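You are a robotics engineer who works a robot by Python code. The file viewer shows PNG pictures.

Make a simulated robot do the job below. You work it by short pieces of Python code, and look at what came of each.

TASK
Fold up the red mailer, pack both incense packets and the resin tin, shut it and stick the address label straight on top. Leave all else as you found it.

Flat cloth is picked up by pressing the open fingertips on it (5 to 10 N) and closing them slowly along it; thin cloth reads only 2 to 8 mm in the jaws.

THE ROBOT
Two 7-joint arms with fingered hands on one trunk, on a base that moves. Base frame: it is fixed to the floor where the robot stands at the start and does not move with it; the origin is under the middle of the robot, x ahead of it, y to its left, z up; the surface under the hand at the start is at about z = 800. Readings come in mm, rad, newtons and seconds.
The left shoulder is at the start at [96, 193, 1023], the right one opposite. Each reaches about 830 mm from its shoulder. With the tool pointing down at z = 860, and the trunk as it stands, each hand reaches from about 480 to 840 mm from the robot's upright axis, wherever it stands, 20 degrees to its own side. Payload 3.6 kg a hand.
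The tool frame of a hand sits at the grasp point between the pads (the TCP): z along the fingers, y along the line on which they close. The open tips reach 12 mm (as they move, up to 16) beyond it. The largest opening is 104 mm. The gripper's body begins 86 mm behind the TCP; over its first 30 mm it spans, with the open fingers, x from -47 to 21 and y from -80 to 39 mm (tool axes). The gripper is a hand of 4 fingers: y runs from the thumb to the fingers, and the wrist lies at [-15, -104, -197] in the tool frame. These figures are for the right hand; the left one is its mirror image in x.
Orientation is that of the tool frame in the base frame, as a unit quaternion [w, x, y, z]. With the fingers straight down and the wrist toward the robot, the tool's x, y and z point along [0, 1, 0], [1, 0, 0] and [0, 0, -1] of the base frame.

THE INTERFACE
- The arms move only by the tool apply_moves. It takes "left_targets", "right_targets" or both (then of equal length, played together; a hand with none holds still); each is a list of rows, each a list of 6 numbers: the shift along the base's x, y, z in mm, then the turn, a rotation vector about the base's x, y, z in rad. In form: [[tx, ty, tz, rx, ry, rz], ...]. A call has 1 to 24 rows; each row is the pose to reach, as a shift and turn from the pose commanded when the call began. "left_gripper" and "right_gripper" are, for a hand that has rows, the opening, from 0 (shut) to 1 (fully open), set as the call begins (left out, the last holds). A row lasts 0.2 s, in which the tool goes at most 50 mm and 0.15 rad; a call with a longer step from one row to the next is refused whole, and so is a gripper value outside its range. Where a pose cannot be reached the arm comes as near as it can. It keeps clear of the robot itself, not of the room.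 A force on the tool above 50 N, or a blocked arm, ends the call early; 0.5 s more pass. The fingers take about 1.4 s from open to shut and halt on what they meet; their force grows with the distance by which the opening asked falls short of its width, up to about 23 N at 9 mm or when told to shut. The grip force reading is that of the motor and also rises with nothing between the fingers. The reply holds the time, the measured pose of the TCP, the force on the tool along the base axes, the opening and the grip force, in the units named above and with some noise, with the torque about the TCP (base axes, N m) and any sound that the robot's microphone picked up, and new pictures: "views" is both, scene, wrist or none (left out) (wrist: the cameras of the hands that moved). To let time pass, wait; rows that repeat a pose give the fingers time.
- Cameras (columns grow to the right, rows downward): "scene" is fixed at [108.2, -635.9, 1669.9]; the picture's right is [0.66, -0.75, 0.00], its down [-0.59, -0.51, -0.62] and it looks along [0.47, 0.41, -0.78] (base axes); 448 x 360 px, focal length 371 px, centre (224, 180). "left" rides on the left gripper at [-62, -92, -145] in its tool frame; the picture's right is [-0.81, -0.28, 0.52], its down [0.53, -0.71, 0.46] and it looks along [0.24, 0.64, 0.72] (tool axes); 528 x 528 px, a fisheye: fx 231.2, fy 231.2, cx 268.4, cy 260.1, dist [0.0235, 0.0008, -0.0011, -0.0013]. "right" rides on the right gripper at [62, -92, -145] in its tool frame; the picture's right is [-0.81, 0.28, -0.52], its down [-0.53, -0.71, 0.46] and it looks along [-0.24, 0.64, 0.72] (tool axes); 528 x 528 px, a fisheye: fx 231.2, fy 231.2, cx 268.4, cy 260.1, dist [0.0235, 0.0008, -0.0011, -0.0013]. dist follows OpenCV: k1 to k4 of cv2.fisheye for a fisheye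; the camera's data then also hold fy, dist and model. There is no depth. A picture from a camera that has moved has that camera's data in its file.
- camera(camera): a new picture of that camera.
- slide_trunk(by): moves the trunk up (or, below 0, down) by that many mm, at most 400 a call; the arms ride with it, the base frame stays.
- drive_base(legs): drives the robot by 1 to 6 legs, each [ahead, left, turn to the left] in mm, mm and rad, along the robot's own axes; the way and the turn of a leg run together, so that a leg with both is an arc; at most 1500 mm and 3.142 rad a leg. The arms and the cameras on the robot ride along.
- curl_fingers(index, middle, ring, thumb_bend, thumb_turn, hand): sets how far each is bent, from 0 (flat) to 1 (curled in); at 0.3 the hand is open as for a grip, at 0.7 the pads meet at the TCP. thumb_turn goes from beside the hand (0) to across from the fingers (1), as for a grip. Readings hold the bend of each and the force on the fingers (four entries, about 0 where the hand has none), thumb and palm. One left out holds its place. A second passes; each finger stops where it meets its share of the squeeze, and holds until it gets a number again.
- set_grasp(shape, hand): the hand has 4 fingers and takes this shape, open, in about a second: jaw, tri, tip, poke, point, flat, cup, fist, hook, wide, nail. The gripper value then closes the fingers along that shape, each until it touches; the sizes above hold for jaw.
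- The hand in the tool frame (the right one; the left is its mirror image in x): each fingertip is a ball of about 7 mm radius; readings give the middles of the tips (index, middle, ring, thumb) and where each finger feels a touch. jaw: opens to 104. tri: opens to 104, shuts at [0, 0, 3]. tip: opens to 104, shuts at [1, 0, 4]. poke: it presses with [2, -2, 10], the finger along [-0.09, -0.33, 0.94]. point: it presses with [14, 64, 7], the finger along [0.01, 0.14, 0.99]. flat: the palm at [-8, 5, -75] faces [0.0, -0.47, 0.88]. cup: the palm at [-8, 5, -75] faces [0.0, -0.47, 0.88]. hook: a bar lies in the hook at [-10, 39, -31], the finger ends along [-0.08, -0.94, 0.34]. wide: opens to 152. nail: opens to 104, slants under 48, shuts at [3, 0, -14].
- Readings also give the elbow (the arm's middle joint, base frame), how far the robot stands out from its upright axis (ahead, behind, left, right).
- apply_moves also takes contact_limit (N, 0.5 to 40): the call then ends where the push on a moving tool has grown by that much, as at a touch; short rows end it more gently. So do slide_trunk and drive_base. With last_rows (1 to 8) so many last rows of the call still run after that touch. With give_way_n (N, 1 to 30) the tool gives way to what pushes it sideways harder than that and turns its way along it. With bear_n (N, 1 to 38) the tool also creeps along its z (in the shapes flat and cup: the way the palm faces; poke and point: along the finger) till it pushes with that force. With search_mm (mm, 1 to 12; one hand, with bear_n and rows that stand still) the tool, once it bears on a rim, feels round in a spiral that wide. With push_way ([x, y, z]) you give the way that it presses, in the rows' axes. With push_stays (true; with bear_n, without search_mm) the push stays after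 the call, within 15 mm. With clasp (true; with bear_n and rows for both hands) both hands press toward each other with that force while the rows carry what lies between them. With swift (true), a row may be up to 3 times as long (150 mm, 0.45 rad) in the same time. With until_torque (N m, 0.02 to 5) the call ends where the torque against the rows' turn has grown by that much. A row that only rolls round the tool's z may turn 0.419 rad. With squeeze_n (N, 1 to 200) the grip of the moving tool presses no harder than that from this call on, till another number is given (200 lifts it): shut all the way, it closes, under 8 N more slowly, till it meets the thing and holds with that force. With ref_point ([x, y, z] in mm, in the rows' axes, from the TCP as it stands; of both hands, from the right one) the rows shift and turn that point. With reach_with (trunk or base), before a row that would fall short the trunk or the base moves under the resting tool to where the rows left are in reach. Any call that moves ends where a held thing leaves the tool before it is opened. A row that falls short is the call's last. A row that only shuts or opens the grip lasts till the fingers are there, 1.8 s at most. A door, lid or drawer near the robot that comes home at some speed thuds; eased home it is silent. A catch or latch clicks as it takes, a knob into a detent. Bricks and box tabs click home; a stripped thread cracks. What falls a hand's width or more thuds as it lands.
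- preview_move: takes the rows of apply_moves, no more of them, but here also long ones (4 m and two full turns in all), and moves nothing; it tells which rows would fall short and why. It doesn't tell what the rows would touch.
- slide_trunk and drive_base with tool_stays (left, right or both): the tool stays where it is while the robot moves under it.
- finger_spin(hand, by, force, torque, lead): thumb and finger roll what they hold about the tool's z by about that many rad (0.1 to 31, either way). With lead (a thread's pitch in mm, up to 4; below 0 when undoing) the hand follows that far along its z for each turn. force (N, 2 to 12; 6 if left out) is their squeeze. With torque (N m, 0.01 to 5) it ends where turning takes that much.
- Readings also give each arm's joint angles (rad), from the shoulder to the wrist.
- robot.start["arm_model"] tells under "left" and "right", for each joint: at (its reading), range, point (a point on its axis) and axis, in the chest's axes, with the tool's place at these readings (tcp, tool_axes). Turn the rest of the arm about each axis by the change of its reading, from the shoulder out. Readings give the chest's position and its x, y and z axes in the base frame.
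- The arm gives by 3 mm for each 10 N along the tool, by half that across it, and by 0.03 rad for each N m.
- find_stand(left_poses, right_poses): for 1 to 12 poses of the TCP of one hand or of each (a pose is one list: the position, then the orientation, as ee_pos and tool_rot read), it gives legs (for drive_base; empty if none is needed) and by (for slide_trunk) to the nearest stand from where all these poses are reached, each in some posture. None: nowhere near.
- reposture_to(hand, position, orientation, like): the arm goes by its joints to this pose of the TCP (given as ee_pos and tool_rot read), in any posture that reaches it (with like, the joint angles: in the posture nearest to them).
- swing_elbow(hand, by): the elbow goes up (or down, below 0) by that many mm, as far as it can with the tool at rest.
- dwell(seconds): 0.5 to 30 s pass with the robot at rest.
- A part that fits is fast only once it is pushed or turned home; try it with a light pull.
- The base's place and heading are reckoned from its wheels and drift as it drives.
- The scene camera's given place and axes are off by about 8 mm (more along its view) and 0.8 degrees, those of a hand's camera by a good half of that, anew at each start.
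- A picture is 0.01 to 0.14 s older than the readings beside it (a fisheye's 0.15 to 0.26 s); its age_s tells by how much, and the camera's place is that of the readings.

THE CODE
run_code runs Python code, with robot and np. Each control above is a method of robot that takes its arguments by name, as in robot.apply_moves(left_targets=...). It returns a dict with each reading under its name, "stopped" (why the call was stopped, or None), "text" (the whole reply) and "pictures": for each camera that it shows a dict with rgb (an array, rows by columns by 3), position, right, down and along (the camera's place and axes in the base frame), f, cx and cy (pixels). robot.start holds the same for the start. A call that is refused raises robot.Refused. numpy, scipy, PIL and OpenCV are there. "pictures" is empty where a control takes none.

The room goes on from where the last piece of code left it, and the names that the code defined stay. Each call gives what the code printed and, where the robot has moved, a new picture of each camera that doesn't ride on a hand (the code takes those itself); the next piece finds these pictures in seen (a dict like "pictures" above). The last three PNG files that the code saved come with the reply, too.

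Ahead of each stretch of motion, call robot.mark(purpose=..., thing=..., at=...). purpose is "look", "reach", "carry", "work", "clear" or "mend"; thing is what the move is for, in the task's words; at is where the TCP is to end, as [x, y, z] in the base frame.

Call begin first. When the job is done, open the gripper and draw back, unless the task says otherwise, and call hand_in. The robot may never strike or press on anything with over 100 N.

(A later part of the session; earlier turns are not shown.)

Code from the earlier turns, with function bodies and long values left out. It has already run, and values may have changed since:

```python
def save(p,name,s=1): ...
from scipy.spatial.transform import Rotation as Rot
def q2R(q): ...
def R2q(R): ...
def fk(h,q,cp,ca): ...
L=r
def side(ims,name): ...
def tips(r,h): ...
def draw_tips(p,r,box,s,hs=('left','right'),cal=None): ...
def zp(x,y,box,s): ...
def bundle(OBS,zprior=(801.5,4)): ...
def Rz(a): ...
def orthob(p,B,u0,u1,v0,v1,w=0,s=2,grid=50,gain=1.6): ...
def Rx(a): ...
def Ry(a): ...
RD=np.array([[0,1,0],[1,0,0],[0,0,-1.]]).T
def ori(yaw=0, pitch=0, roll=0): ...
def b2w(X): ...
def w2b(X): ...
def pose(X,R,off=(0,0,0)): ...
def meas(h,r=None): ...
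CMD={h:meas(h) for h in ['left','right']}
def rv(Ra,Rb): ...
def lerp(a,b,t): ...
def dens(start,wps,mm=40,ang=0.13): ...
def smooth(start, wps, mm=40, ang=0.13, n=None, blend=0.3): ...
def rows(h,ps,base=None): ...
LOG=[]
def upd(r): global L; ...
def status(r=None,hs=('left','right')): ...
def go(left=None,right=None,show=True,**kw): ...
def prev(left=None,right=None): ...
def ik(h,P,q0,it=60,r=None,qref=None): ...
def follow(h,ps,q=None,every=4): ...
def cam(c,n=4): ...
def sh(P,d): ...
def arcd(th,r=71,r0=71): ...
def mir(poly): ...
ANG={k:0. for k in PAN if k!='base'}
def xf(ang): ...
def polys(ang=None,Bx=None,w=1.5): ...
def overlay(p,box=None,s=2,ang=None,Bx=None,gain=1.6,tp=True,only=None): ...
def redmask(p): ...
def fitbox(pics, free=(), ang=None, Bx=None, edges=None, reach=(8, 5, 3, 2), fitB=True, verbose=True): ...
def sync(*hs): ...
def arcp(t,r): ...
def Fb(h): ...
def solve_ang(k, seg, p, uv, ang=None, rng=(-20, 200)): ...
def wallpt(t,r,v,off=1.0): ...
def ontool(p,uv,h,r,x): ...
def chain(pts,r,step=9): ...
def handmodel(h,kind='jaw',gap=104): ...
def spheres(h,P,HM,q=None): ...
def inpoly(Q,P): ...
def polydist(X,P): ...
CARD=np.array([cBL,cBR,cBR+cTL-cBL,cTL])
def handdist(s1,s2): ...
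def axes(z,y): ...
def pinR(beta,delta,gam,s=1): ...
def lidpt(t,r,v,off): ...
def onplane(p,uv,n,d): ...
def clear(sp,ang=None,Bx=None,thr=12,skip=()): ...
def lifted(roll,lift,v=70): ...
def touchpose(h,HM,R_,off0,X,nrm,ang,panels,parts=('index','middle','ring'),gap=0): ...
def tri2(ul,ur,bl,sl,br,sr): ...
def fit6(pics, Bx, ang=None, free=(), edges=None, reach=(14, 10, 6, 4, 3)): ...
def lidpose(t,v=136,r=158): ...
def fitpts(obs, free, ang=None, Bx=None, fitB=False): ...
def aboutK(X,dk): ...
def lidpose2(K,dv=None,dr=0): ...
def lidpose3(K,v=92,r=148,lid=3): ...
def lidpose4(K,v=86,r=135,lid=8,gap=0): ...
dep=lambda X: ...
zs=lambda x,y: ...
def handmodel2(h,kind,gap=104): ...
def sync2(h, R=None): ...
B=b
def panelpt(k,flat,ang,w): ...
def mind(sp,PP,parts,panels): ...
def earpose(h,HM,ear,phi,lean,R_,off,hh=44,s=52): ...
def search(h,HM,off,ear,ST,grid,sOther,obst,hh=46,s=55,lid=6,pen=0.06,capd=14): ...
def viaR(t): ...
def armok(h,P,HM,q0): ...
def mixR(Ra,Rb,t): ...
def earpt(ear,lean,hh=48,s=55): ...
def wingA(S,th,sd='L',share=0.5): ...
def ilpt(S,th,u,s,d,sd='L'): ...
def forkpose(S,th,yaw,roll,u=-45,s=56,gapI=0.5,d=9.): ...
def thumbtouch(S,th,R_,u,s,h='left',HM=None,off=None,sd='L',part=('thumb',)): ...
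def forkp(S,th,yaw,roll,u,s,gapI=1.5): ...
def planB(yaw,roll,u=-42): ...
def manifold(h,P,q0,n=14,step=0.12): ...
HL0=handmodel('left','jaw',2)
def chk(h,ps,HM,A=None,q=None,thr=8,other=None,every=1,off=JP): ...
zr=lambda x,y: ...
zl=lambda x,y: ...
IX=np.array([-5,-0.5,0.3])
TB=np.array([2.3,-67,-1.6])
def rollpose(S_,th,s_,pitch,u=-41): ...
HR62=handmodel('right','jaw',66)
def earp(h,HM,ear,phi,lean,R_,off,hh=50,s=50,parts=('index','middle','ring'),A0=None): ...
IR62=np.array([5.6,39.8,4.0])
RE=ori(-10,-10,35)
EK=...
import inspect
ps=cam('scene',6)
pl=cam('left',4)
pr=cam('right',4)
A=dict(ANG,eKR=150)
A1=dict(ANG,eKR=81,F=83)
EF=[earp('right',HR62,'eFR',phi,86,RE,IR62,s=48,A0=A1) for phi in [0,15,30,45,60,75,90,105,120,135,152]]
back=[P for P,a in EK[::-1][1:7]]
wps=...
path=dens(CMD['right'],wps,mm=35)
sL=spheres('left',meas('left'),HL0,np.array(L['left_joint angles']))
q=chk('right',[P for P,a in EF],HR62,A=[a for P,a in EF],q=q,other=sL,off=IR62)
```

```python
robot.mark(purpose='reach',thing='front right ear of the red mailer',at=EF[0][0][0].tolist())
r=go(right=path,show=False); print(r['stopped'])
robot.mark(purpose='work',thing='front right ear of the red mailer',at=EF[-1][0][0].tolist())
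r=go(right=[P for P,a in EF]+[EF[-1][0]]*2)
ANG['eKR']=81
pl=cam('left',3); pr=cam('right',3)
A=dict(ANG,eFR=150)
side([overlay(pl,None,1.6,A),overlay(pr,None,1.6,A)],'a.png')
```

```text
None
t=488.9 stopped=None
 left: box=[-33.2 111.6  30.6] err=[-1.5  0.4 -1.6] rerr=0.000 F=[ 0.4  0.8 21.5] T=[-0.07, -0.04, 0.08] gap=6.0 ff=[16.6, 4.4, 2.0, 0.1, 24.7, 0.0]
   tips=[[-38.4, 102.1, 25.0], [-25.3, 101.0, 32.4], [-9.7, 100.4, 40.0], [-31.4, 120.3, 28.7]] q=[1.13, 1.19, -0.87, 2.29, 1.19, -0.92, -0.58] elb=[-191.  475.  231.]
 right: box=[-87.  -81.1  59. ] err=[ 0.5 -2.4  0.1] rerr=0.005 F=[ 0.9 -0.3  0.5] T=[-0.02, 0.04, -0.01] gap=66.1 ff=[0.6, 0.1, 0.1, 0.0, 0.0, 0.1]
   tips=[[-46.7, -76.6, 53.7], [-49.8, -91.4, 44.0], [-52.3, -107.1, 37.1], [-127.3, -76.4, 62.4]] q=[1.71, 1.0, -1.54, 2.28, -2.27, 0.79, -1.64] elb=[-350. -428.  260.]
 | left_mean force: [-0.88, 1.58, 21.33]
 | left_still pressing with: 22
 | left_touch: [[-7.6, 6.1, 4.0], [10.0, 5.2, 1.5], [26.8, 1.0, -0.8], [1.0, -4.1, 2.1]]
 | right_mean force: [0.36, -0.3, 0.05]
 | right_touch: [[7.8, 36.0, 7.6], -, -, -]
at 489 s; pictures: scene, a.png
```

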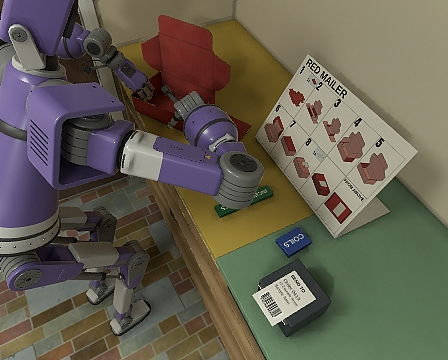

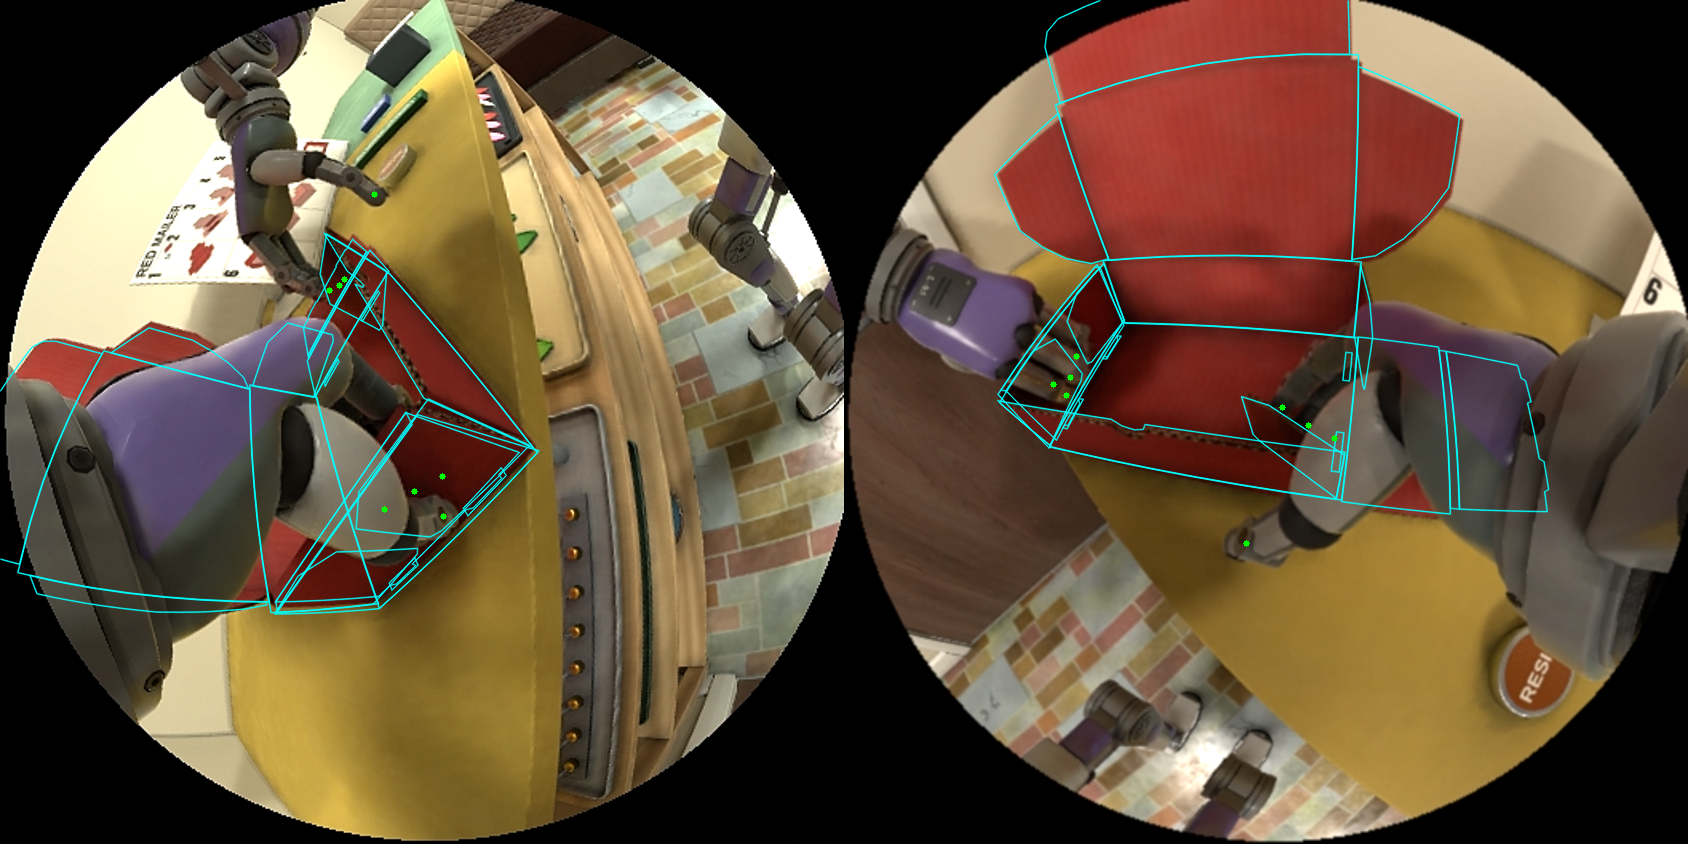

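```python
print(len(LOG), type(LOG[-1]), list(LOG[-1].keys()) if isinstance(LOG[-1],dict) else LOG[-1])
def eul(Rw):
    M=Rz(-B[3])@Rw@RD.T
    e=Rot.from_matrix(M).as_euler('ZXY',degrees=True) if 'Rot' in globals() else None
    return np.round([e[0],-e[2],e[1]])
from scipy.spatial.transform import Rotation as Rot
for r in LOG[-62:]:
    try:
        t=r.get('time',r.get('t'))
        print(round(t,1),'Lidx',w2b(tips(r,'left')[0]).round(0),'th',w2b(tips(r,'left')[3]).round(0),eul(meas('left',r)[1]),'gap',round(r['left_opening']) if 'left_opening' in r else '', '| Ridx',w2b(tips(r,'right')[0]).round(0),eul(meas('right',r)[1]))
    except Exception as e: print('x',e); break
print(IX,TB)
```

```text
115 <class 'dict'> ['stopped', 'text', 'time', 'left_ee_pos', 'left_tool_rot', 'left_contact_force', 'left_mean force', 'left_still pressing with', 'left_wrist_torque', 'left_finger_gap', 'left_gripper_force', 'left_shape', 'left_bend', 'left_finger forces', 'left_fingertips', 'left_touch', 'left_joint angles', 'left_elbow', 'right_ee_pos', 'right_tool_rot', 'right_contact_force', 'right_mean force', 'right_wrist_torque', 'right_finger_gap', 'right_gripper_force', 'right_shape', 'right_bend', 'right_finger forces', 'right_fingertips', 'right_touch', 'right_joint angles', 'right_elbow', "right joints allow a turn about the tool's z of", 'trunk travel left (down, up)', 'robot x, y, heading', 'stands out', 'chest position', 'chest axes']
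197.6 Lidx [156. 186. 115.] th [141. 155. 267.] [ 39. -34. -36.] gap  | Ridx [  9. -30.  12.] [46.  1.  0.]
198.9 Lidx [155. 186. 116.] th [140. 155. 268.] [ 39. -34. -36.] gap  | Ridx [ 10. -29.  13.] [45.  2. -0.]
199.8 Lidx [151. 188. 119.] th [ 52. 152. 189.] [ 39. -35. -37.] gap  | Ridx [  8. -29.  13.] [46.  2. -0.]
202.7 Lidx [107. 162.  43.] th [ -2. 175.  81.] [  8. -24. -35.] gap  | Ridx [  8. -29.  11.] [46.  2. -0.]
205.2 Lidx [ 23. 108.  56.] th [-87. 121.  93.] [  8. -24. -35.] gap  | Ridx [ 11. -28.  11.] [46.  2. -0.]
210.3 Lidx [41. 70. 60.] th [-61.  83.  97.] [  8. -24. -35.] gap  | Ridx [ 11. -28.  11.] [46.  2. -0.]
215.7 Lidx [ 41. 141.  58.] th [-69. 153.  96.] [  8. -24. -35.] gap  | Ridx [ 11. -28.  11.] [46.  2. -1.]
231.6 Lidx [-118.  171.   41.] th [-165.  274.   70.] [-62. -15. -15.] gap  | Ridx [ 11. -27.  11.] [46.  2. -0.]
235.3 Lidx [-35. 138.  50.] th [-75. 231.  79.] [-62. -15. -15.] gap  | Ridx [ 11. -27.  12.] [46.  2. -1.]
242.4 Lidx [-69.  82.  54.] th [-111.  175.   83.] [-62. -15. -15.] gap  | Ridx [ 11. -27.  12.] [46.  2. -0.]
247.3 Lidx [-49. 155.  49.] th [-93. 256.  79.] [-62. -15. -15.] gap  | Ridx [ 11. -27.  13.] [46.  2. -0.]
254.7 Lidx [-53. 151.  51.] th [-93. 255.  79.] [-62. -15. -15.] gap  | Ridx [ 10. -27.  13.] [46.  2. -0.]
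257.6 Lidx [-57.  95.  65.] th [-59. 144.  67.] [-80.   0.  15.] gap  | Ridx [ 10. -27.  13.] [46.  2. -0.]
264.2 Lidx [-59. 114.  64.] th [-57. 131.  67.] [-80.   0.  15.] gap  | Ridx [ 10. -27.  13.] [46.  2. -0.]
265.9 Lidx [-40. 115.  55.] th [-36. 130.  55.] [-80.   0.  15.] gap  | Ridx [ 11. -27.  13.] [46.  2. -1.]
269.6 Lidx [39. 94. 62.] th [ 44. 146.  66.] [-90.   0.  28.] gap  | Ridx [ 10. -27.  13.] [46.  2. -1.]
274.9 Lidx [ 39. 117.  65.] th [ 44. 131.  67.] [-90.   1.  28.] gap  | Ridx [ 11. -27.  13.] [46.  2. -0.]
277.1 Lidx [ 18. 117.  54.] th [ 23. 130.  56.] [-90.   0.  34.] gap  | Ridx [ 10. -27.  13.] [46.  2. -0.]
282.7 Lidx [18. 89. 53.] th [ 23. 149.  56.] [-90.   0.  35.] gap  | Ridx [ 11. -27.  13.] [46.  2. -1.]
284.2 Lidx [18. 90. 51.] th [ 23. 150.  54.] [-90.   0.  34.] gap  | Ridx [ 11. -27.  13.] [46.  2. -0.]
287.6 Lidx [-64. 268.  37.] th [-83. 299. -11.] [-50.  54.  -0.] gap  | Ridx [ 10. -27.  13.] [46.  2. -0.]
293.8 Lidx [-29. 227.  27.] th [-47. 257. -23.] [-50.  55.  -0.] gap  | Ridx [ 10. -27.  13.] [46.  2. -0.]
295.9 Lidx [-32. 215.  61.] th [-45. 255.  17.] [-52.  49.  11.] gap  | Ridx [ 11. -27.  13.] [46.  2. -0.]
297.7 Lidx [-37. 213.  69.] th [-41. 249.  40.] [-58.  45.  17.] gap  | Ridx [ 11. -27.  13.] [46.  2. -0.]
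302.8 Lidx [-42. 230.  57.] th [-41. 241.  50.] [-58.  45.  17.] gap  | Ridx [ 10. -27.  13.] [46.  2. -0.]
309.7 Lidx [-46. 175. 104.] th [-39. 188. 104.] [-90.   7.  23.] gap  | Ridx [ 11. -27.  13.] [46.  2. -0.]
312.3 Lidx [-49. 108.  97.] th [-42. 120. 103.] [-101.  -27.    7.] gap  | Ridx [ 11. -27.  13.] [46.  2. -0.]
324.6 Lidx [-51.  61.  98.] th [-44.  71. 108.] [-110.  -33.    9.] gap  | Ridx [ 11. -27.  13.] [46.  2. -0.]
335.2 Lidx [-49.  56. 124.] th [-41.  99.  95.] [-90.  36.   6.] gap  | Ridx [ 10. -27.  13.] [46.  2. -0.]
348.2 Lidx [-49.  67. 117.] th [-40. 100.  95.] [-90.  36.   6.] gap  | Ridx [ 10. -27.  13.] [46.  2. -0.]
351.8 Lidx [-48.  79. 113.] th [-40. 100.  95.] [-90.  36.   6.] gap  | Ridx [ 11. -27.  13.] [46.  2. -0.]
356.3 Lidx [-47.  80. 108.] th [-42. 111.  95.] [-91.   4.  -3.] gap  | Ridx [ 11. -27.  13.] [46.  2. -1.]
363.4 Lidx [-47.  73. 103.] th [-40. 141.  99.] [-91.   4.  -3.] gap  | Ridx [ 10. -27.  13.] [46.  2. -0.]
367.7 Lidx [-48.  75. 102.] th [-39. 140.  99.] [-91.   4.  -3.] gap  | Ridx [ 10. -27.  13.] [46.  2. -1.]
370.1 Lidx [-45.  80.  95.] th [-36. 139.  65.] [-91.  27.  -0.] gap  | Ridx [ 10. -27.  13.] [46.  1. -1.]
372.3 Lidx [-45.  70.  86.] th [-38. 133.  67.] [-91.  16.  -0.] gap  | Ridx [ 11. -27.  13.] [46.  2. -1.]
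379.6 Lidx [-46.  77.  47.] th [-37. 139.  73.] [-91. -22.   0.] gap  | Ridx [ 11. -27.  13.] [46.  2. -0.]
386.9 Lidx [-40.  94.  37.] th [-32. 163.  43.] [-92.  -4.   1.] gap  | Ridx [ 10. -27.  12.] [46.  2. -0.]
395.6 Lidx [-41. 101.  33.] th [-37. 124.  37.] [-92.  -4.   0.] gap  | Ridx [ 12. -28.  12.] [45.  2. -1.]
398.5 Lidx [-42. 101.  36.] th [-35. 123.  37.] [-91.  -4.   0.] gap  | Ridx [ 10. -28.  12.] [46.  2. -1.]
408.5 Lidx [-40. 104.  30.] th [-34. 124.  37.] [-92. -19.   1.] gap  | Ridx [ 10. -28.  12.] [46.  1. -1.]
421.3 Lidx [-39. 105.  29.] th [-35. 124.  36.] [-92. -19.   1.] gap  | Ridx [ 10. -28.  12.] [46.  1. -1.]
430.7 Lidx [-40. 103.  27.] th [-32. 124.  28.] [-91.  -0.   1.] gap  | Ridx [ 10. -28.  12.] [46.  1. -1.]
437.1 Lidx [-38.  99.  29.] th [-31. 124.  31.] [-91.  -0.   1.] gap  | Ridx [ 10. -28.  12.] [46.  1. -1.]
444.2 Lidx [-40.  93.  39.] th [-32. 125.  28.] [-92.  20.   2.] gap  | Ridx [ 10. -28.  12.] [46.  1. -1.]
445.7 Lidx [-39. 102.  35.] th [-32. 120.  29.] [-92.  20.   2.] gap  | Ridx [ 12. -29.  14.] [46.  2. -1.]
448.3 Lidx [-39. 103.  31.] th [-34. 121.  36.] [-92. -11.   2.] gap  | Ridx [ 10. -29.  11.] [46.  1. -1.]
458.5 Lidx [-38. 102.  33.] th [-30. 122.  32.] [-92.  15.  20.] gap  | Ridx [ 11. -29.  11.] [46.  2. -1.]
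461.2 Lidx [-38. 102.  34.] th [-30. 122.  34.] [-92.  15.  20.] gap  | Ridx [ 19. 108.  96.] [48. 18. 10.]
462.0 Lidx [-38. 101.  31.] th [-31. 121.  31.] [-92.  15.  20.] gap  | Ridx [ 18. 108.  86.] [48. 18. 10.]
463.5 Lidx [-39. 101.  31.] th [-31. 121.  31.] [-92.  15.  20.] gap  | Ridx [ 20. 107.  81.] [48. 18. 10.]
466.0 Lidx [-40. 102.  31.] th [-30. 123.  30.] [-92.  15.  20.] gap  | Ridx [ 19. 110.  81.] [49. 21. 10.]
467.1 Lidx [-40. 104.  32.] th [-31. 120.  30.] [-92.  15.  20.] gap  | Ridx [ 20. 110.  80.] [49. 21. 10.]
468.8 Lidx [-39. 102.  29.] th [-32. 120.  33.] [-98.  -3.  19.] gap  | Ridx [ 20. 110.  80.] [48. 21. 10.]
470.1 Lidx [-39. 102.  29.] th [-32. 120.  33.] [-98.  -3.  19.] gap  | Ridx [ 17. 102.  81.] [48. 18. 10.]
473.0 Lidx [-39. 105.  28.] th [-31. 124.  33.] [-98.  -3.  19.] gap  | Ridx [ 19. 107.  79.] [49. 22. 10.]
476.3 Lidx [-39. 101.  27.] th [-31. 120.  32.] [-98.  -3.  19.] gap  | Ridx [  75. -205.   68.] [-10. -10.  35.]
478.0 Lidx [-37. 102.  27.] th [-30. 120.  30.] [-98.  -3.  19.] gap  | Ridx [  76. -205.   69.] [-10. -10.  35.]
479.8 Lidx [-37. 102.  27.] th [-30. 120.  30.] [-98.  -3.  19.] gap  | Ridx [  90. -161.   50.] [-10. -10.  35.]
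482.7 Lidx [-37. 101.  26.] th [-30. 120.  30.] [-98.  -3.  19.] gap  | Ridx [ 47. -74.  54.] [-10. -10.  35.]
486.0 Lidx [-38. 102.  25.] th [-31. 120.  29.] [-98.  -3.  19.] gap  | Ridx [-100. -162.   49.] [-10. -10.  35.]
488.9 Lidx [-38. 102.  25.] th [-31. 120.  29.] [-98.  -3.  19.] gap  | Ridx [-47. -77.  54.] [-10. -10.  35.]
[-5.  -0.5  0.3] [  2.3 -67.   -1.6]
at 489 s; pictures: none, as the robot has not moved
```

```python
np.set_printoptions(suppress=True,linewidth=200)
H=handmodel('right','jaw',104)
for k,v in H.items(): print(k,np.round(v[::max(1,len(v)//6)],0).tolist(), np.round(v[-1],0))
am=robot.start['arm_model']['right']
print(am.keys() if isinstance(am,dict) else am)
try: print([j['range'] for j in am['joints']])
except Exception as e: print(am)
print(L['right_bend'],L['right_shape'],L['left_bend'])
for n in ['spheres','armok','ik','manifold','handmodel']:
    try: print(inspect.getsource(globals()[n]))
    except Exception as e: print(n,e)
for r in LOG:
    if r.get('left_shape') not in ('jaw',) or r.get('right_shape') not in ('jaw',):
        print(round(r['time']),r['left_shape'],r['left_bend'],np.round(r['left_fingertips']).tolist(),'|',r['right_shape'],r['right_bend'],np.round(r['right_fingertips']).tolist())
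```

```text
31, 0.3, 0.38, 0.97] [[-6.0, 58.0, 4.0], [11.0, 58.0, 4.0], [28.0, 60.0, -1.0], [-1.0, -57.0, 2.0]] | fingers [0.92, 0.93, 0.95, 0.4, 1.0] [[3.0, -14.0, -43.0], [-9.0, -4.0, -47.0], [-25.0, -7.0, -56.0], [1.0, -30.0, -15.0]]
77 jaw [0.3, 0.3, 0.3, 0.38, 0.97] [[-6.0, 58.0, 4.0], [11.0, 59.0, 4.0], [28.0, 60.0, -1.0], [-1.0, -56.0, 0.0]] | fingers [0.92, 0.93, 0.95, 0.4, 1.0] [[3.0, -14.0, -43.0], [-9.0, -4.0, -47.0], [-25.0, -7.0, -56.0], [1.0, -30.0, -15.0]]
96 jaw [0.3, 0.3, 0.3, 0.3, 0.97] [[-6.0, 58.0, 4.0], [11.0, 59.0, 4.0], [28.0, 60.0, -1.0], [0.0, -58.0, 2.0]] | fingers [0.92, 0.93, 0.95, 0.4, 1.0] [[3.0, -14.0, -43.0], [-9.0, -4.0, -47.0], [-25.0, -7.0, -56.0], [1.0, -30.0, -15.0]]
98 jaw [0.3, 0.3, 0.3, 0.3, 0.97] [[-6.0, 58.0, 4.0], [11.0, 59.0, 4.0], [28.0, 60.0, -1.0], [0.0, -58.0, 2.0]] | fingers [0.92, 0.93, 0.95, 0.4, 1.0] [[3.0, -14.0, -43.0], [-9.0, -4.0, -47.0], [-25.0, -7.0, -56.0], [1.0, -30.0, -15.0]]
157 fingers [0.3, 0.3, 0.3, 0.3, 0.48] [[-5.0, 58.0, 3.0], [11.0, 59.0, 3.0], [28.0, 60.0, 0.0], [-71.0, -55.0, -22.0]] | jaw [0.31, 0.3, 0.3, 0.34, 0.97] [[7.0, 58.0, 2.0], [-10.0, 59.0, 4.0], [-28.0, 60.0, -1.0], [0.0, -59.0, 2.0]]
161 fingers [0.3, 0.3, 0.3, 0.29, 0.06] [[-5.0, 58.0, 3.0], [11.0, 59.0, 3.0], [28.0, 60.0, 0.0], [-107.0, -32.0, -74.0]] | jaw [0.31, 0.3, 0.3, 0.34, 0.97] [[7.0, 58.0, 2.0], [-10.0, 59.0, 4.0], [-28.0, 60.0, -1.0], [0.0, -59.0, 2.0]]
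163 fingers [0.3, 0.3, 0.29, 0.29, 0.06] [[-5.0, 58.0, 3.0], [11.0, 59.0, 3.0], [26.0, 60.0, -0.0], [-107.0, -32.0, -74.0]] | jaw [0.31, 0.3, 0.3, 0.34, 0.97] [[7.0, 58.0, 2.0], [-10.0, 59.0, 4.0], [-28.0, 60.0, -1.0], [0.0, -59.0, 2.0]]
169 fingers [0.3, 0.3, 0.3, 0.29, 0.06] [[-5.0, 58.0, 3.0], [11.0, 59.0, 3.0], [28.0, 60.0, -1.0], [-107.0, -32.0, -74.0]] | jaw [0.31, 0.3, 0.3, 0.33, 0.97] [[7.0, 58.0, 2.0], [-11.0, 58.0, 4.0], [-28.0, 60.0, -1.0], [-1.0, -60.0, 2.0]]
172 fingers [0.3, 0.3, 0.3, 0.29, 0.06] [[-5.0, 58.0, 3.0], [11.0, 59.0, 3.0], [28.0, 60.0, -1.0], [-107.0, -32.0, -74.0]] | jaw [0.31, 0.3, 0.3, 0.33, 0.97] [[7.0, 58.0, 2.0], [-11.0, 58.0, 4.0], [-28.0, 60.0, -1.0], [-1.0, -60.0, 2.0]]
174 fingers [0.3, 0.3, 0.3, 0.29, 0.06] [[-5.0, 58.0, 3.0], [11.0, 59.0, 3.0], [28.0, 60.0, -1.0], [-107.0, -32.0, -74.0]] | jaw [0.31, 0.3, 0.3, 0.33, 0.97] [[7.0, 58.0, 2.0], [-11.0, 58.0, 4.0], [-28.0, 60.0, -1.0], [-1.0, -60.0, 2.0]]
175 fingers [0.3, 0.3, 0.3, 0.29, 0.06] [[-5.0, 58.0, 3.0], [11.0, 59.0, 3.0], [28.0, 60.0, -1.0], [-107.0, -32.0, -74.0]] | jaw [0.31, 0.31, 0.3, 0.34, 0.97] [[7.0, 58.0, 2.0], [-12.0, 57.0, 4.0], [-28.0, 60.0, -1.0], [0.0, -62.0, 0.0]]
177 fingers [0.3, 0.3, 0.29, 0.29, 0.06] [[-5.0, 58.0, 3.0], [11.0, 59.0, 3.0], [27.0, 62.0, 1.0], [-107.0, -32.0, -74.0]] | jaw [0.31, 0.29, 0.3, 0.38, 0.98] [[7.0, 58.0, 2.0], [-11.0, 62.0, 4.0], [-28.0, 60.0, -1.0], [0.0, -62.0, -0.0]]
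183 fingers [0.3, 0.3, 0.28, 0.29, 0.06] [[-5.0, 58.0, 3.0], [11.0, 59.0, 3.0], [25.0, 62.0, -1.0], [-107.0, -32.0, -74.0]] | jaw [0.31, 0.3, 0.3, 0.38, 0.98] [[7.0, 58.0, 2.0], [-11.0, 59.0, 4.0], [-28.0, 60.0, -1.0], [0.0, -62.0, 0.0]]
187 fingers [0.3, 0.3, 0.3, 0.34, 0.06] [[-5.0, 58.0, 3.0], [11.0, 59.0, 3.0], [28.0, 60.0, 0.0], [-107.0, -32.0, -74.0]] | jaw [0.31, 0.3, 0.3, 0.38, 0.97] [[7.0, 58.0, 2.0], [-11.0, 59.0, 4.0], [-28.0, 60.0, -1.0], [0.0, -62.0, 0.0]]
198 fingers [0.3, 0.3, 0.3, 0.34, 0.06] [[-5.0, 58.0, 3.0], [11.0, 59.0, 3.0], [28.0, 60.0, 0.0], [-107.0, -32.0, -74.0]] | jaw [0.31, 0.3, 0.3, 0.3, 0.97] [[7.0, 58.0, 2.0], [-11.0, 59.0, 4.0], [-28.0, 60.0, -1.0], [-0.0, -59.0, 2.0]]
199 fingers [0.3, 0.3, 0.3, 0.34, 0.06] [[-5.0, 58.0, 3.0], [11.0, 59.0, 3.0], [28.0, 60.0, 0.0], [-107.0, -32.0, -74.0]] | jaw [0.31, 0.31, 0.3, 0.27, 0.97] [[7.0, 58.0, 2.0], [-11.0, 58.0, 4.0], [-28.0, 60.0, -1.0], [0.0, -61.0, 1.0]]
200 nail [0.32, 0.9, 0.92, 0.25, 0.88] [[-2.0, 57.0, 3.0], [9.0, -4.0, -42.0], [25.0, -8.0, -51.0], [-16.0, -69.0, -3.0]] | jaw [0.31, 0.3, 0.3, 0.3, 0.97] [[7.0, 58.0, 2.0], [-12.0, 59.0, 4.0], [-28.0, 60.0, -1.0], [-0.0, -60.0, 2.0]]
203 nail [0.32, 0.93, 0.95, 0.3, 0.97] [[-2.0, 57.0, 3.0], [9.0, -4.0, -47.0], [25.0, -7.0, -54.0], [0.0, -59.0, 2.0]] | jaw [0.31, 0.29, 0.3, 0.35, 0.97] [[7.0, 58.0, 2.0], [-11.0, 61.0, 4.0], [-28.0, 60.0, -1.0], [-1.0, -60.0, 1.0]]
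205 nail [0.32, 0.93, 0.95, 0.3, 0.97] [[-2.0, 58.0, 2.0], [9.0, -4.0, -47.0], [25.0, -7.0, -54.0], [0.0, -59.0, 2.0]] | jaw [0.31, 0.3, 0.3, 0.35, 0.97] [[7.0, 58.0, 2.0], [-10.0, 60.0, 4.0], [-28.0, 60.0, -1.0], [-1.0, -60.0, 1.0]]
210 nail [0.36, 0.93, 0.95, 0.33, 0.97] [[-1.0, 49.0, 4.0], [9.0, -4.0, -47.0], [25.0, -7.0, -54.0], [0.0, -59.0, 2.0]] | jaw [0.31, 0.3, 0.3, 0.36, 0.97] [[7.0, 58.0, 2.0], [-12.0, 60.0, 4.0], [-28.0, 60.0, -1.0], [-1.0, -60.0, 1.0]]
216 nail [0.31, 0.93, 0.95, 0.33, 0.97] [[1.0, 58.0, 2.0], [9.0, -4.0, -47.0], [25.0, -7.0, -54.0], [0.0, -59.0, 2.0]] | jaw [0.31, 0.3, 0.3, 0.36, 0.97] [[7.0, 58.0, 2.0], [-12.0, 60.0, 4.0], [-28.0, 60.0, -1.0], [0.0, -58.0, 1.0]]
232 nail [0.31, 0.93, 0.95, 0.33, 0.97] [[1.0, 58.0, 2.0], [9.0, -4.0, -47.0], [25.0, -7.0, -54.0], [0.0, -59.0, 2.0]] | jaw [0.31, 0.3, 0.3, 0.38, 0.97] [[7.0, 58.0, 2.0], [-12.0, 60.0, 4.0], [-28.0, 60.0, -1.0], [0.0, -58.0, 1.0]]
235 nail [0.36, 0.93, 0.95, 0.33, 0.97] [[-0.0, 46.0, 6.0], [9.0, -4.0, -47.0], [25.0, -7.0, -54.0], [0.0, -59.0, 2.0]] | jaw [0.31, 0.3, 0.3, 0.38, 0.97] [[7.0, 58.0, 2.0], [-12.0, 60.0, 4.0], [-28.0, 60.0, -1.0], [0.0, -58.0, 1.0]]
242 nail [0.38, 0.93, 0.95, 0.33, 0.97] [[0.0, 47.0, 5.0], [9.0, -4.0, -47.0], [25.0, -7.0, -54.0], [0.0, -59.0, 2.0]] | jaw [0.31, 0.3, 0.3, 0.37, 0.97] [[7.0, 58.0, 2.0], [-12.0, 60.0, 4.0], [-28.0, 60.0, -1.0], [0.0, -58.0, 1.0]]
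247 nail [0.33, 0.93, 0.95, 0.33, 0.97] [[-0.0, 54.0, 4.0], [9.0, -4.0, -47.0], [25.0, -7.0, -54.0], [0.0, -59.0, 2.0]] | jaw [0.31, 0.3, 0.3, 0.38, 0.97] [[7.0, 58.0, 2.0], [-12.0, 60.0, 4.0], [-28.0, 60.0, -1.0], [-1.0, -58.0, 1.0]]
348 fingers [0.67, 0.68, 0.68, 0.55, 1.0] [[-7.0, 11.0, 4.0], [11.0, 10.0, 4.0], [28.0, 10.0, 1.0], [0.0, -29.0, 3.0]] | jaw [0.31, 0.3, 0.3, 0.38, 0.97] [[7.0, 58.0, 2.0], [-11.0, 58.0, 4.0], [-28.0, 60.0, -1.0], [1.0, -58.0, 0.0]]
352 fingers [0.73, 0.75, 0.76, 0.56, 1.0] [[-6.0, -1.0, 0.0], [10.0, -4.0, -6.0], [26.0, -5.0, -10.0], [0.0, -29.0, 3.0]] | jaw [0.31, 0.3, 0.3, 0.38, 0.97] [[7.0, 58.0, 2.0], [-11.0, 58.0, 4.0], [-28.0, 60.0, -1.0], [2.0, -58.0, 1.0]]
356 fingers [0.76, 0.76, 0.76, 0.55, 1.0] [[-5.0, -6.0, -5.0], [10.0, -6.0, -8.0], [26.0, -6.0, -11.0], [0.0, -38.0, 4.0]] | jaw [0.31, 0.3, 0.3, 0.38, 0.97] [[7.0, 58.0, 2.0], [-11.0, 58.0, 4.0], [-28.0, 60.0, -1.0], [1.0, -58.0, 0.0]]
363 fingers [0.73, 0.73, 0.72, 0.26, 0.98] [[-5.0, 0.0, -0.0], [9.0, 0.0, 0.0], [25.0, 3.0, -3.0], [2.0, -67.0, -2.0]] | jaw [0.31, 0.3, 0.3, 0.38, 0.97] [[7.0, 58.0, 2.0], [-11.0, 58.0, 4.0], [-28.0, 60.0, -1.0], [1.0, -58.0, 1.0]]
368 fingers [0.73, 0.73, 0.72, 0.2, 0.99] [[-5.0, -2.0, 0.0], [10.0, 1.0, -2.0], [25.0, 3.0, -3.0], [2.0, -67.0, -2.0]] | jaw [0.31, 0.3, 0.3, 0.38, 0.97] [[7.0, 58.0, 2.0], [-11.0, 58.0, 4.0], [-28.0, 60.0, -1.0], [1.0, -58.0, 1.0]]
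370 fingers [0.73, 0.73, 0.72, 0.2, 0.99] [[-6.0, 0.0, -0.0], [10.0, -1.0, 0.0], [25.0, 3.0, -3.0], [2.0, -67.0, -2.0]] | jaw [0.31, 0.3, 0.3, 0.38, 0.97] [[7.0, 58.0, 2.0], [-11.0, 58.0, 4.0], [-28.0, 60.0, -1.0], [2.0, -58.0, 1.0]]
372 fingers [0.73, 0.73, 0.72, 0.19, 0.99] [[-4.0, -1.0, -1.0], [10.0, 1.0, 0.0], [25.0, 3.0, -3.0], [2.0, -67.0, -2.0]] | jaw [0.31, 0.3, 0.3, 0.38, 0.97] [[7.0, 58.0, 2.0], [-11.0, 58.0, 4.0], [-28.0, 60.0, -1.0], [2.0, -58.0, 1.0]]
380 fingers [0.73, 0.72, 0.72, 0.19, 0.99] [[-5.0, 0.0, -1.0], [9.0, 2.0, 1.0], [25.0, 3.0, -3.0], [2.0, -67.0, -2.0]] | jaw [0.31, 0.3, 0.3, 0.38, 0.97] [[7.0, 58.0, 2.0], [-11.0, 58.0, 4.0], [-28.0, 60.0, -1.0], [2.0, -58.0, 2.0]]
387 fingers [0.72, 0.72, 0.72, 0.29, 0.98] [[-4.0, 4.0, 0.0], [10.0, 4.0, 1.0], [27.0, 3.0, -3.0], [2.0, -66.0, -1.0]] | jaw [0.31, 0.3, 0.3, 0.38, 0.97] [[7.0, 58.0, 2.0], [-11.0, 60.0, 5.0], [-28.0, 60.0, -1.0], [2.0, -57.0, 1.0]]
at 489 s; pictures: none, as the robot has not moved
```

```python
H=handmodel('right','jaw',104)
for k,v in H.items(): print(k,np.round(v[::max(1,len(v)//5)],0).astype(int).tolist(), np.round(v[-1],0))
am=robot.start['arm_model']['right']
print(str(am)[:1500])
```

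```text
index [[10, 30, -79, 8], [10, 33, -70, 8], [9, 36, -62, 8], [9, 38, -53, 8], [8, 41, -45, 8], [8, 44, -36, 8], [8, 48, -24, 8], [7, 52, -12, 8], [6, 58, 3, 8]] [ 6. 58.  3.  8.]
middle [[-12, 32, -77, 8], [-12, 44, -63, 8], [-11, 57, -48, 8], [-11, 64, -32, 8], [-11, 65, -13, 8], [-11, 59, 4, 8]] [-11.  59.   4.   8.]
ring [[-34, 30, -80, 8], [-33, 41, -66, 8], [-32, 52, -51, 8], [-30, 60, -31, 8], [-28, 62, -9, 8]] [-28.  60.   0.   8.]
thumb [[0, -42, -51, 8], [0, -46, -40, 8], [0, -50, -29, 8], [0, -54, -18, 8], [0, -57, -8, 8], [0, -60, 2, 8]] [  0. -60.   2.   8.]
thenar [[0, -33, -95, 13], [0, -35, -84, 13], [0, -38, -73, 13], [0, -40, -62, 13], [0, -42, -51, 13]] [  0. -42. -51.  13.]
palm [[7, 24, -84, 14], [7, -10, -104, 14], [-13, 24, -84, 14], [-13, -10, -104, 14], [-33, 24, -84, 14], [-33, -10, -104, 14]] [ -33.  -28. -114.   14.]
flange [[-15, -52, -128, 30], [-15, -66, -146, 38]] [ -15.  -66. -146.   38.]
wrist [[-15, -104, -197, 58]] [ -15. -104. -197.   58.]
cam [[62, -100, -154, 24], [40, -85, -150, 12]] [  40.  -85. -150.   12.]
{'at': [2.31029, 1.18909, -0.65834, 2.10626, -1.54147, 2.00992, -2.30907], 'range': [[-1.15192, 2.96706], [-0.40143, 2.56563], [-2.56563, 2.56563], [0.03491, 2.51327], [-2.86234, 2.86234], [-2.00713, 2.00713], [-3.00197, 3.00197]], 'point': [[20.0, -124.6, 0.0], [20.0, -192.6, 0.0], [45.8, -279.5, 23.5], [102.5, -475.5, 106.5], [85.8, -433.7, 192.0], [39.2, -302.6, 329.8], [92.0, -302.6, 314.5]], 'axis': [[0.0, -1.0, 0.0], [0.6739, 0.0, -0.7388], [0.2752, -0.9281, 0.251], [-0.9547, -0.2946, -0.0426], [-0.238, 0.6695, 0.7037], [-0.2067, 0.673, -0.7102], [0.9602, 0.0, -0.2795]], 'slides': [False, False, False, False, False, False, False], 'tcp': [241.0, -287.6, 234.4], 'tool_axes': [[0.0, 1.0, -0.0001], [0.801, 0.0001, 0.5986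], [0.5986, -0.0001, -0.801]]}
at 489 s; pictures: none, as the robot has not moved
```

```python
HRf=dict(H)
HRf['index']=np.array(chain([(10,30,-79),(13,104,-19)],8.3),float)
HRf['middle']=np.array(chain([(-12,32,-77),(-12,106,-17)],8.3),float)
HRf['ring']=np.array(chain([(-34,30,-80),(-36,104,-21)],8.3),float)
HRf['thumb']=np.array(chain([(40,-25,-90),(107,-32,-74)],9),float)
HRf['thenar']=np.array(chain([(10,-25,-100),(40,-25,-90)],13),float)
IF=np.array([13,104,-19.])
ANG.update(eFR=81)
q0=np.array(L['right_joint angles'])
qf=q0.copy(); qf[4]+=np.pi; qf[5]*=-1; qf[6]+=np.pi-1.2
for hd,pt in [(55,18),(65,18),(72,18),(80,18),(65,10),(72,10),(80,10)]:
    P=pose((-50,-232,14),ori(hd,pt,0),IF)
    for seed,nm in [(qf,'flip'),(q0+np.array([0,0,0,0,0,0,-1.]),'same')]:
        q,e,er,_=ik('right',P,seed,it=150)
        sp=spheres('right',P,HRf,q)
        print(hd,pt,nm,round(e),round(er,2),q.round(2),clear({k:v for k,v in sp.items()},dict(ANG,SR=20),thr=30)[:200])
```

```text
55 18 flip 0 0.0 [ 1.46  1.22 -1.43  1.52  2.53 -0.77 -1.65] index-table:6 index-IR:15 middle-table:4 middle-IR:21 ring-table:8 ring-IR:25 ring-card:43 thumb-table:15 thenar-table:29
55 18 same 8 0.03 [ 2.22  1.04 -2.57  1.49 -2.86 -0.71 -2.29] index-table:6 index-IR:15 middle-table:4 middle-IR:21 ring-table:8 ring-IR:25 ring-card:43 thumb-table:15 thenar-table:29
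65 18 flip 0 0.0 [ 1.52  1.09 -1.42  1.31  2.5  -1.02 -1.74] index-table:6 index-IR:16 middle-table:4 middle-IR:20 ring-table:8 ring-IR:23 ring-card:42 thumb-table:15 thenar-table:29 palm-card:40 flange-card:35 wrist-card:26
65 18 same 11 0.04 [ 2.14  0.89 -2.57  1.23 -2.86 -0.97 -2.31] index-table:6 index-IR:16 middle-table:4 middle-IR:20 ring-table:8 ring-IR:23 ring-card:42 thumb-table:15 thenar-table:29 palm-card:40 flange-card:35 wrist-card:26
72 18 flip 0 0.0 [ 1.56  0.99 -1.42  1.14  2.47 -1.19 -1.81] index-table:6 index-IR:17 middle-table:4 middle-IR:20 ring-table:8 ring-IR:21 ring-card:38 thumb-table:15 thenar-table:29 palm-card:25 flange-card:15 wrist-card:0
72 18 same 12 0.05 [ 2.08  0.78 -2.57  1.03 -2.86 -1.16 -2.31] index-table:6 index-IR:17 middle-table:4 middle-IR:20 ring-table:8 ring-IR:21 ring-card:38 thumb-table:15 thenar-table:29 palm-card:25 flange-card:15 wrist-card:0
80 18 flip 0 0.0 [ 1.61  0.85 -1.43  0.92  2.44 -1.38 -1.9 ] index-table:6 index-IR:17 middle-table:4 middle-IR:19 ring-table:8 ring-IR:19 ring-card:30 thumb-table:15 thenar-table:29 thenar-card:41 palm-card:9 flange-card:-8 wrist-card:-28 forearm-card:36
80 18 same 12 0.05 [ 1.98  0.64 -2.57  0.73 -2.86 -1.4  -2.32] index-table:6 index-IR:17 middle-table:4 middle-IR:19 ring-table:8 ring-IR:19 ring-card:30 thumb-table:15 thenar-table:29 thenar-card:41 palm-card:9 flange-card:-8 wrist-card:-28 forearm-card:20
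65 10 flip 0 0.0 [ 1.65  1.13 -1.51  1.42  2.33 -0.97 -1.55] index-table:6 index-IR:11 middle-table:4 middle-IR:16 ring-table:8 ring-IR:20 ring-card:43 wrist-card:44
65 10 same 35 0.14 [ 2.14  0.87 -2.57  1.22 -2.86 -0.92 -2.29] index-table:6 index-IR:11 middle-table:4 middle-IR:16 ring-table:8 ring-IR:20 ring-card:43 wrist-card:44
72 10 flip 0 0.0 [ 1.67  1.04 -1.5   1.27  2.34 -1.12 -1.65] index-table:6 index-IR:12 middle-table:4 middle-IR:15 ring-table:8 ring-IR:18 ring-card:43 palm-card:37 flange-card:30 wrist-card:20
72 10 same 35 0.15 [ 2.06  0.74 -2.57  0.95 -2.86 -1.17 -2.28] index-table:6 index-IR:12 middle-table:4 middle-IR:15 ring-table:8 ring-IR:18 ring-card:43 palm-card:37 flange-card:30 wrist-card:20 forearm-card:41
80 10 flip 0 0.0 [ 1.69  0.92 -1.49  1.09  2.33 -1.29 -1.77] index-table:6 index-IR:12 middle-table:4 middle-IR:14 ring-table:8 ring-IR:15 ring-card:37 palm-card:22 flange-card:9 wrist-card:-6
80 10 same 37 0.09 [ 1.74  0.41 -2.57  0.03 -2.86 -1.75 -2.17] index-table:6 index-IR:12 middle-table:4 middle-IR:14 ring-table:8 ring-IR:15 ring-card:37 palm-card:22 flange-card:9 wrist-card:-6 forearm-card:4
at 489 s; pictures: none, as the robot has not moved
```

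```python
cp=np.array(L['chest position']); ca=L['chest axes']
sL=spheres('left',meas('left'),HL0,np.array(L['left_joint angles']))
PPn={k:v for k,v in polys(ANG,None,w=0.8).items() if not k.startswith('slot')}; PPn['card']=CARD
def sweep(h,qa,qb,HM,n=24):
    out={}
    for t in np.linspace(0,1,n):
        q=qa+(qb-qa)*t; tcp,T,pts,_=fk(h,q,cp,ca); sp=spheres(h,(tcp,T),HM,q); v=np.vstack(list(sp.values()))
        d={'table':(v[:,2]-v[:,3]-800).min(),'card':(polydist(v[:,:3],CARD)-v[:,3]).min(),'box':min((polydist(v[:,:3],P)-v[:,3]).min() for k,P in PPn.items() if k!='card'),'other':handdist(sp,sL)[0]}
        for k in d: out[k]=min(out.get(k,1e9),round(d[k]))
    return out
for Xs,Rs_ in [((-70,-170,150),RE),((-90,-200,180),ori(10,5,20)),((-100,-190,200),ori(20,15,20))]:
    Ps=pose(Xs,Rs_,IR62); qa,e,_,_=ik('right',Ps,q0,it=150)
    for Xe,Re_ in [((-95,-260,130),ori(55,12,0)),((-95,-240,170),ori(45,12,0)),((-90,-270,100),ori(60,12,0))]:
        Pe=pose(Xe,Re_,IF); qb,e2,_,_=ik('right',Pe,[1.65,1.13,-1.51,1.42,2.33,-0.97,-1.55],it=150)
        print(Xs,Xe,round(e),round(e2),qa.round(1),qb.round(1),sweep('right',qa,qb,HR62))
```

```text
(-70, -170, 150) (-95, -260, 130) 0 0 [ 2.   1.3 -1.5  2.3 -1.6  0.8 -2.1] [ 1.8  1.5 -1.5  1.8  2.3 -1.  -1.3] {'table': 61, 'card': 7, 'box': 88, 'other': 214}
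(-70, -170, 150) (-95, -240, 170) 0 0 [ 2.   1.3 -1.5  2.3 -1.6  0.8 -2.1] [ 1.9  1.6 -1.4  2.1  2.2 -0.8 -0.9] {'table': 107, 'card': 69, 'box': 88, 'other': 214}
(-70, -170, 150) (-90, -270, 100) 0 0 [ 2.   1.3 -1.5  2.3 -1.6  0.8 -2.1] [ 1.7  1.4 -1.5  1.6  2.4 -1.  -1.4] {'table': 25, 'card': -8, 'box': 88, 'other': 214}
(-90, -200, 180) (-95, -260, 130) 0 0 [ 2.1  1.5 -1.5  2.4 -1.6  0.8 -2.5] [ 1.8  1.5 -1.5  1.8  2.3 -1.  -1.3] {'table': 66, 'card': 15, 'box': 106, 'other': 249}
(-90, -200, 180) (-95, -240, 170) 0 0 [ 2.1  1.5 -1.5  2.4 -1.6  0.8 -2.5] [ 1.9  1.6 -1.4  2.1  2.2 -0.8 -0.9] {'table': 109, 'card': 75, 'box': 131, 'other': 247}
(-90, -200, 180) (-90, -270, 100) 0 0 [ 2.1  1.5 -1.5  2.4 -1.6  0.8 -2.5] [ 1.7  1.4 -1.5  1.6  2.4 -1.  -1.4] {'table': 31, 'card': -8, 'box': 90, 'other': 249}
(-100, -190, 200) (-95, -260, 130) 0 0 [ 2.   1.6 -1.5  2.4 -1.5  0.6 -2.8] [ 1.8  1.5 -1.5  1.8  2.3 -1.  -1.3] {'table': 64, 'card': 16, 'box': 107, 'other': 264}
(-100, -190, 200) (-95, -240, 170) 0 0 [ 2.   1.6 -1.5  2.4 -1.5  0.6 -2.8] [ 1.9  1.6 -1.4  2.1  2.2 -0.8 -0.9] {'table': 108, 'card': 74, 'box': 133, 'other': 263}
(-100, -190, 200) (-90, -270, 100) 0 0 [ 2.   1.6 -1.5  2.4 -1.5  0.6 -2.8] [ 1.7  1.4 -1.5  1.6  2.4 -1.  -1.4] {'table': 29, 'card': -8, 'box': 90, 'other': 265}
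at 489 s; pictures: none, as the robot has not moved
```

```python
Ps=pose((-85,-170,170),RE,IR62); Pe=pose((-95,-225,180),ori(45,12,0),IF)
qa,e,_,_=ik('right',Ps,q0,it=150); qb,e2,_,_=ik('right',Pe,[1.9,1.6,-1.4,2.1,2.2,-0.8,-0.9],it=150)
print(qa.round(2),qb.round(2),sweep('right',qa,qb,HR62))
wps=[EF[8][0],EF[6][0],sh(EF[4][0],(0,0,8)),pose((-55,-158,100),RE,IR62),Ps]
path=dens(CMD['right'],wps,mm=38)
chk('right',path,HR62,off=IR62)
robot.mark(purpose='clear',thing='front right ear of the red mailer',at=Ps[0].tolist())
r=go(right=path)
qa=np.array(L['right_joint angles']); print(sweep('right',qa,qb,HR62))
```

```text
[ 2.01  1.39 -1.44  2.35 -1.58  0.86 -2.12] [ 1.87  1.64 -1.43  2.11  2.14 -0.82 -0.84] {'table': 119, 'card': 89, 'box': 105, 'other': 220}
  0 [-32. -97.  54.] e 0 [ 1.7  1.  -1.6  2.2 -2.2  0.7 -1.8]  index-eFR:3 middle-eFR:-7 ring-eFR:-3 
  1 [ -30. -122.   54.] e 0 [ 1.8  1.1 -1.6  2.2 -2.   0.7 -1.9]  index-eFR:-9 middle-eFR:5 
  2 [ -41. -144.   62.] e 0 [ 1.8  1.2 -1.6  2.2 -2.   0.7 -2. ]   
  3 [ -48. -151.   81.] e 0 [ 1.8  1.2 -1.6  2.2 -1.9  0.7 -2. ]   
  4 [ -55. -158.  100.] e 0 [ 1.9  1.3 -1.5  2.2 -1.8  0.7 -2.1]   
  5 [ -65. -162.  123.] e 0 [ 1.9  1.3 -1.5  2.3 -1.7  0.8 -2.1]   
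  6 [ -75. -166.  147.] e 0 [ 2.   1.3 -1.5  2.3 -1.7  0.8 -2.1]   
  7 [ -85. -170.  170.] e 0 [ 2.   1.4 -1.4  2.3 -1.6  0.9 -2.1]   
t=490.9 stopped=None
 left: box=[-33.2 111.6  30.4] err=[-1.5  0.4 -1.8] rerr=0.000 F=[ 0.2  1.9 21.5] T=[-0.07, -0.01, 0.08] gap=6.4 ff=[16.4, 4.4, 2.2, 0.1, 24.9, 0.0]
   tips=[[-38.4, 102.1, 24.8], [-25.3, 101.0, 32.2], [-9.7, 100.4, 39.8], [-31.4, 120.3, 28.5]] q=[1.12, 1.19, -0.88, 2.28, 1.18, -0.92, -0.58] elb=[-194.  475.  232.]
 right: box=[-123.9 -174.2  174.2] err=[ 0.9 -0.3 -1.5] rerr=0.005 F=[-0.4 -0.   0.2] T=[-0.03, 0.03, -0.01] gap=65.9 ff=[0.0, 0.0, 0.1, 0.1, 0.1, 0.1]
   tips=[[-84.8, -169.0, 168.9], [-86.7, -184.5, 159.3], [-89.1, -200.3, 152.4], [-164.2, -169.6, 177.5]] q=[1.97, 1.39, -1.41, 2.35, -1.59, 0.86, -2.12] elb=[-456. -454.  330.]
 | left_still pressing with: 22
 | left_touch: [[-6.5, 5.7, 4.6], [9.8, 4.0, 2.7], [26.6, 1.3, -0.5], [0.4, -4.7, 2.7]]
{'table': 119, 'card': 89, 'box': 102, 'other': 220}
at 491 s; pictures: scene
```

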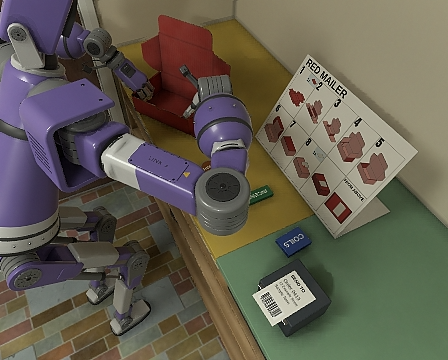

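```python
pr0=cam('right',3)
robot.mark(purpose='reach',thing='right wing of the red mailer',at=Pe[0].tolist())
r=robot.reposture_to(hand='right',position=Pe[0].tolist(),orientation=list(map(float,R2q(Pe[1]))),like=qb.tolist()); upd(r); CMD['right']=Pe
status(r)
if not r['stopped']:
    r=robot.curl_fingers(hand='right',index=0.02,middle=0.02,ring=0.02,thumb_bend=0.3,thumb_turn=0.06); upd(r)
    print(r['right_bend'],r['right_fingertips'])
pr=cam('right',4); ps=cam('scene',4)
side([overlay(pr0,None,1.7),overlay(pr,None,1.7)],'a.png')
side([overlay(ps,(100,0,320,240),5)],'b.png')
```

```text
t=495.6 stopped=None
 left: box=[-33.1 111.4  30.2] err=[-1.5  0.3 -2. ] rerr=0.000 F=[ 0.3  0.9 21. ] T=[-0.06, -0.02, 0.08] gap=6.4 ff=[16.4, 4.4, 2.1, 0.0, 24.6, 0.1]
   tips=[[-38.3, 102.0, 24.6], [-25.3, 100.9, 32.0], [-9.6, 100.3, 39.6], [-31.3, 120.2, 28.3]] q=[1.12, 1.19, -0.88, 2.28, 1.18, -0.91, -0.58] elb=[-194.  475.  232.]
 right: box=[-155.5 -303.5  138.1] err=[-0.5 -0.2 -1.7] rerr=0.002 F=[ 0.5  0.1 -0.2] T=[-0.02, 0.02, 0.02] gap=65.9 ff=[0.0, 0.0, 0.1, 0.0, 0.1, 0.0]
   tips=[[-132.5, -271.1, 141.6], [-119.3, -283.9, 142.9], [-108.1, -296.6, 146.2], [-183.2, -331.1, 127.0]] q=[1.72, 1.64, -1.29, 2.11, 2.15, -0.8, -0.85] elb=[-531. -449.  339.]
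 | left_still pressing with: 22
 | left_touch: [[-7.2, 6.7, 4.2], [9.8, 4.2, 2.1], [27.5, 2.0, -0.9], [0.4, -3.8, 1.8]]
[0.29, 0.25, 0.25, 0.3, 0.86] [[8.0, 63.3, -0.1], [-10.3, 67.7, 1.1], [-29.8, 66.8, -3.4], [20.9, -61.0, -0.2]]
at 497 s; pictures: scene, a.png, b.png
```

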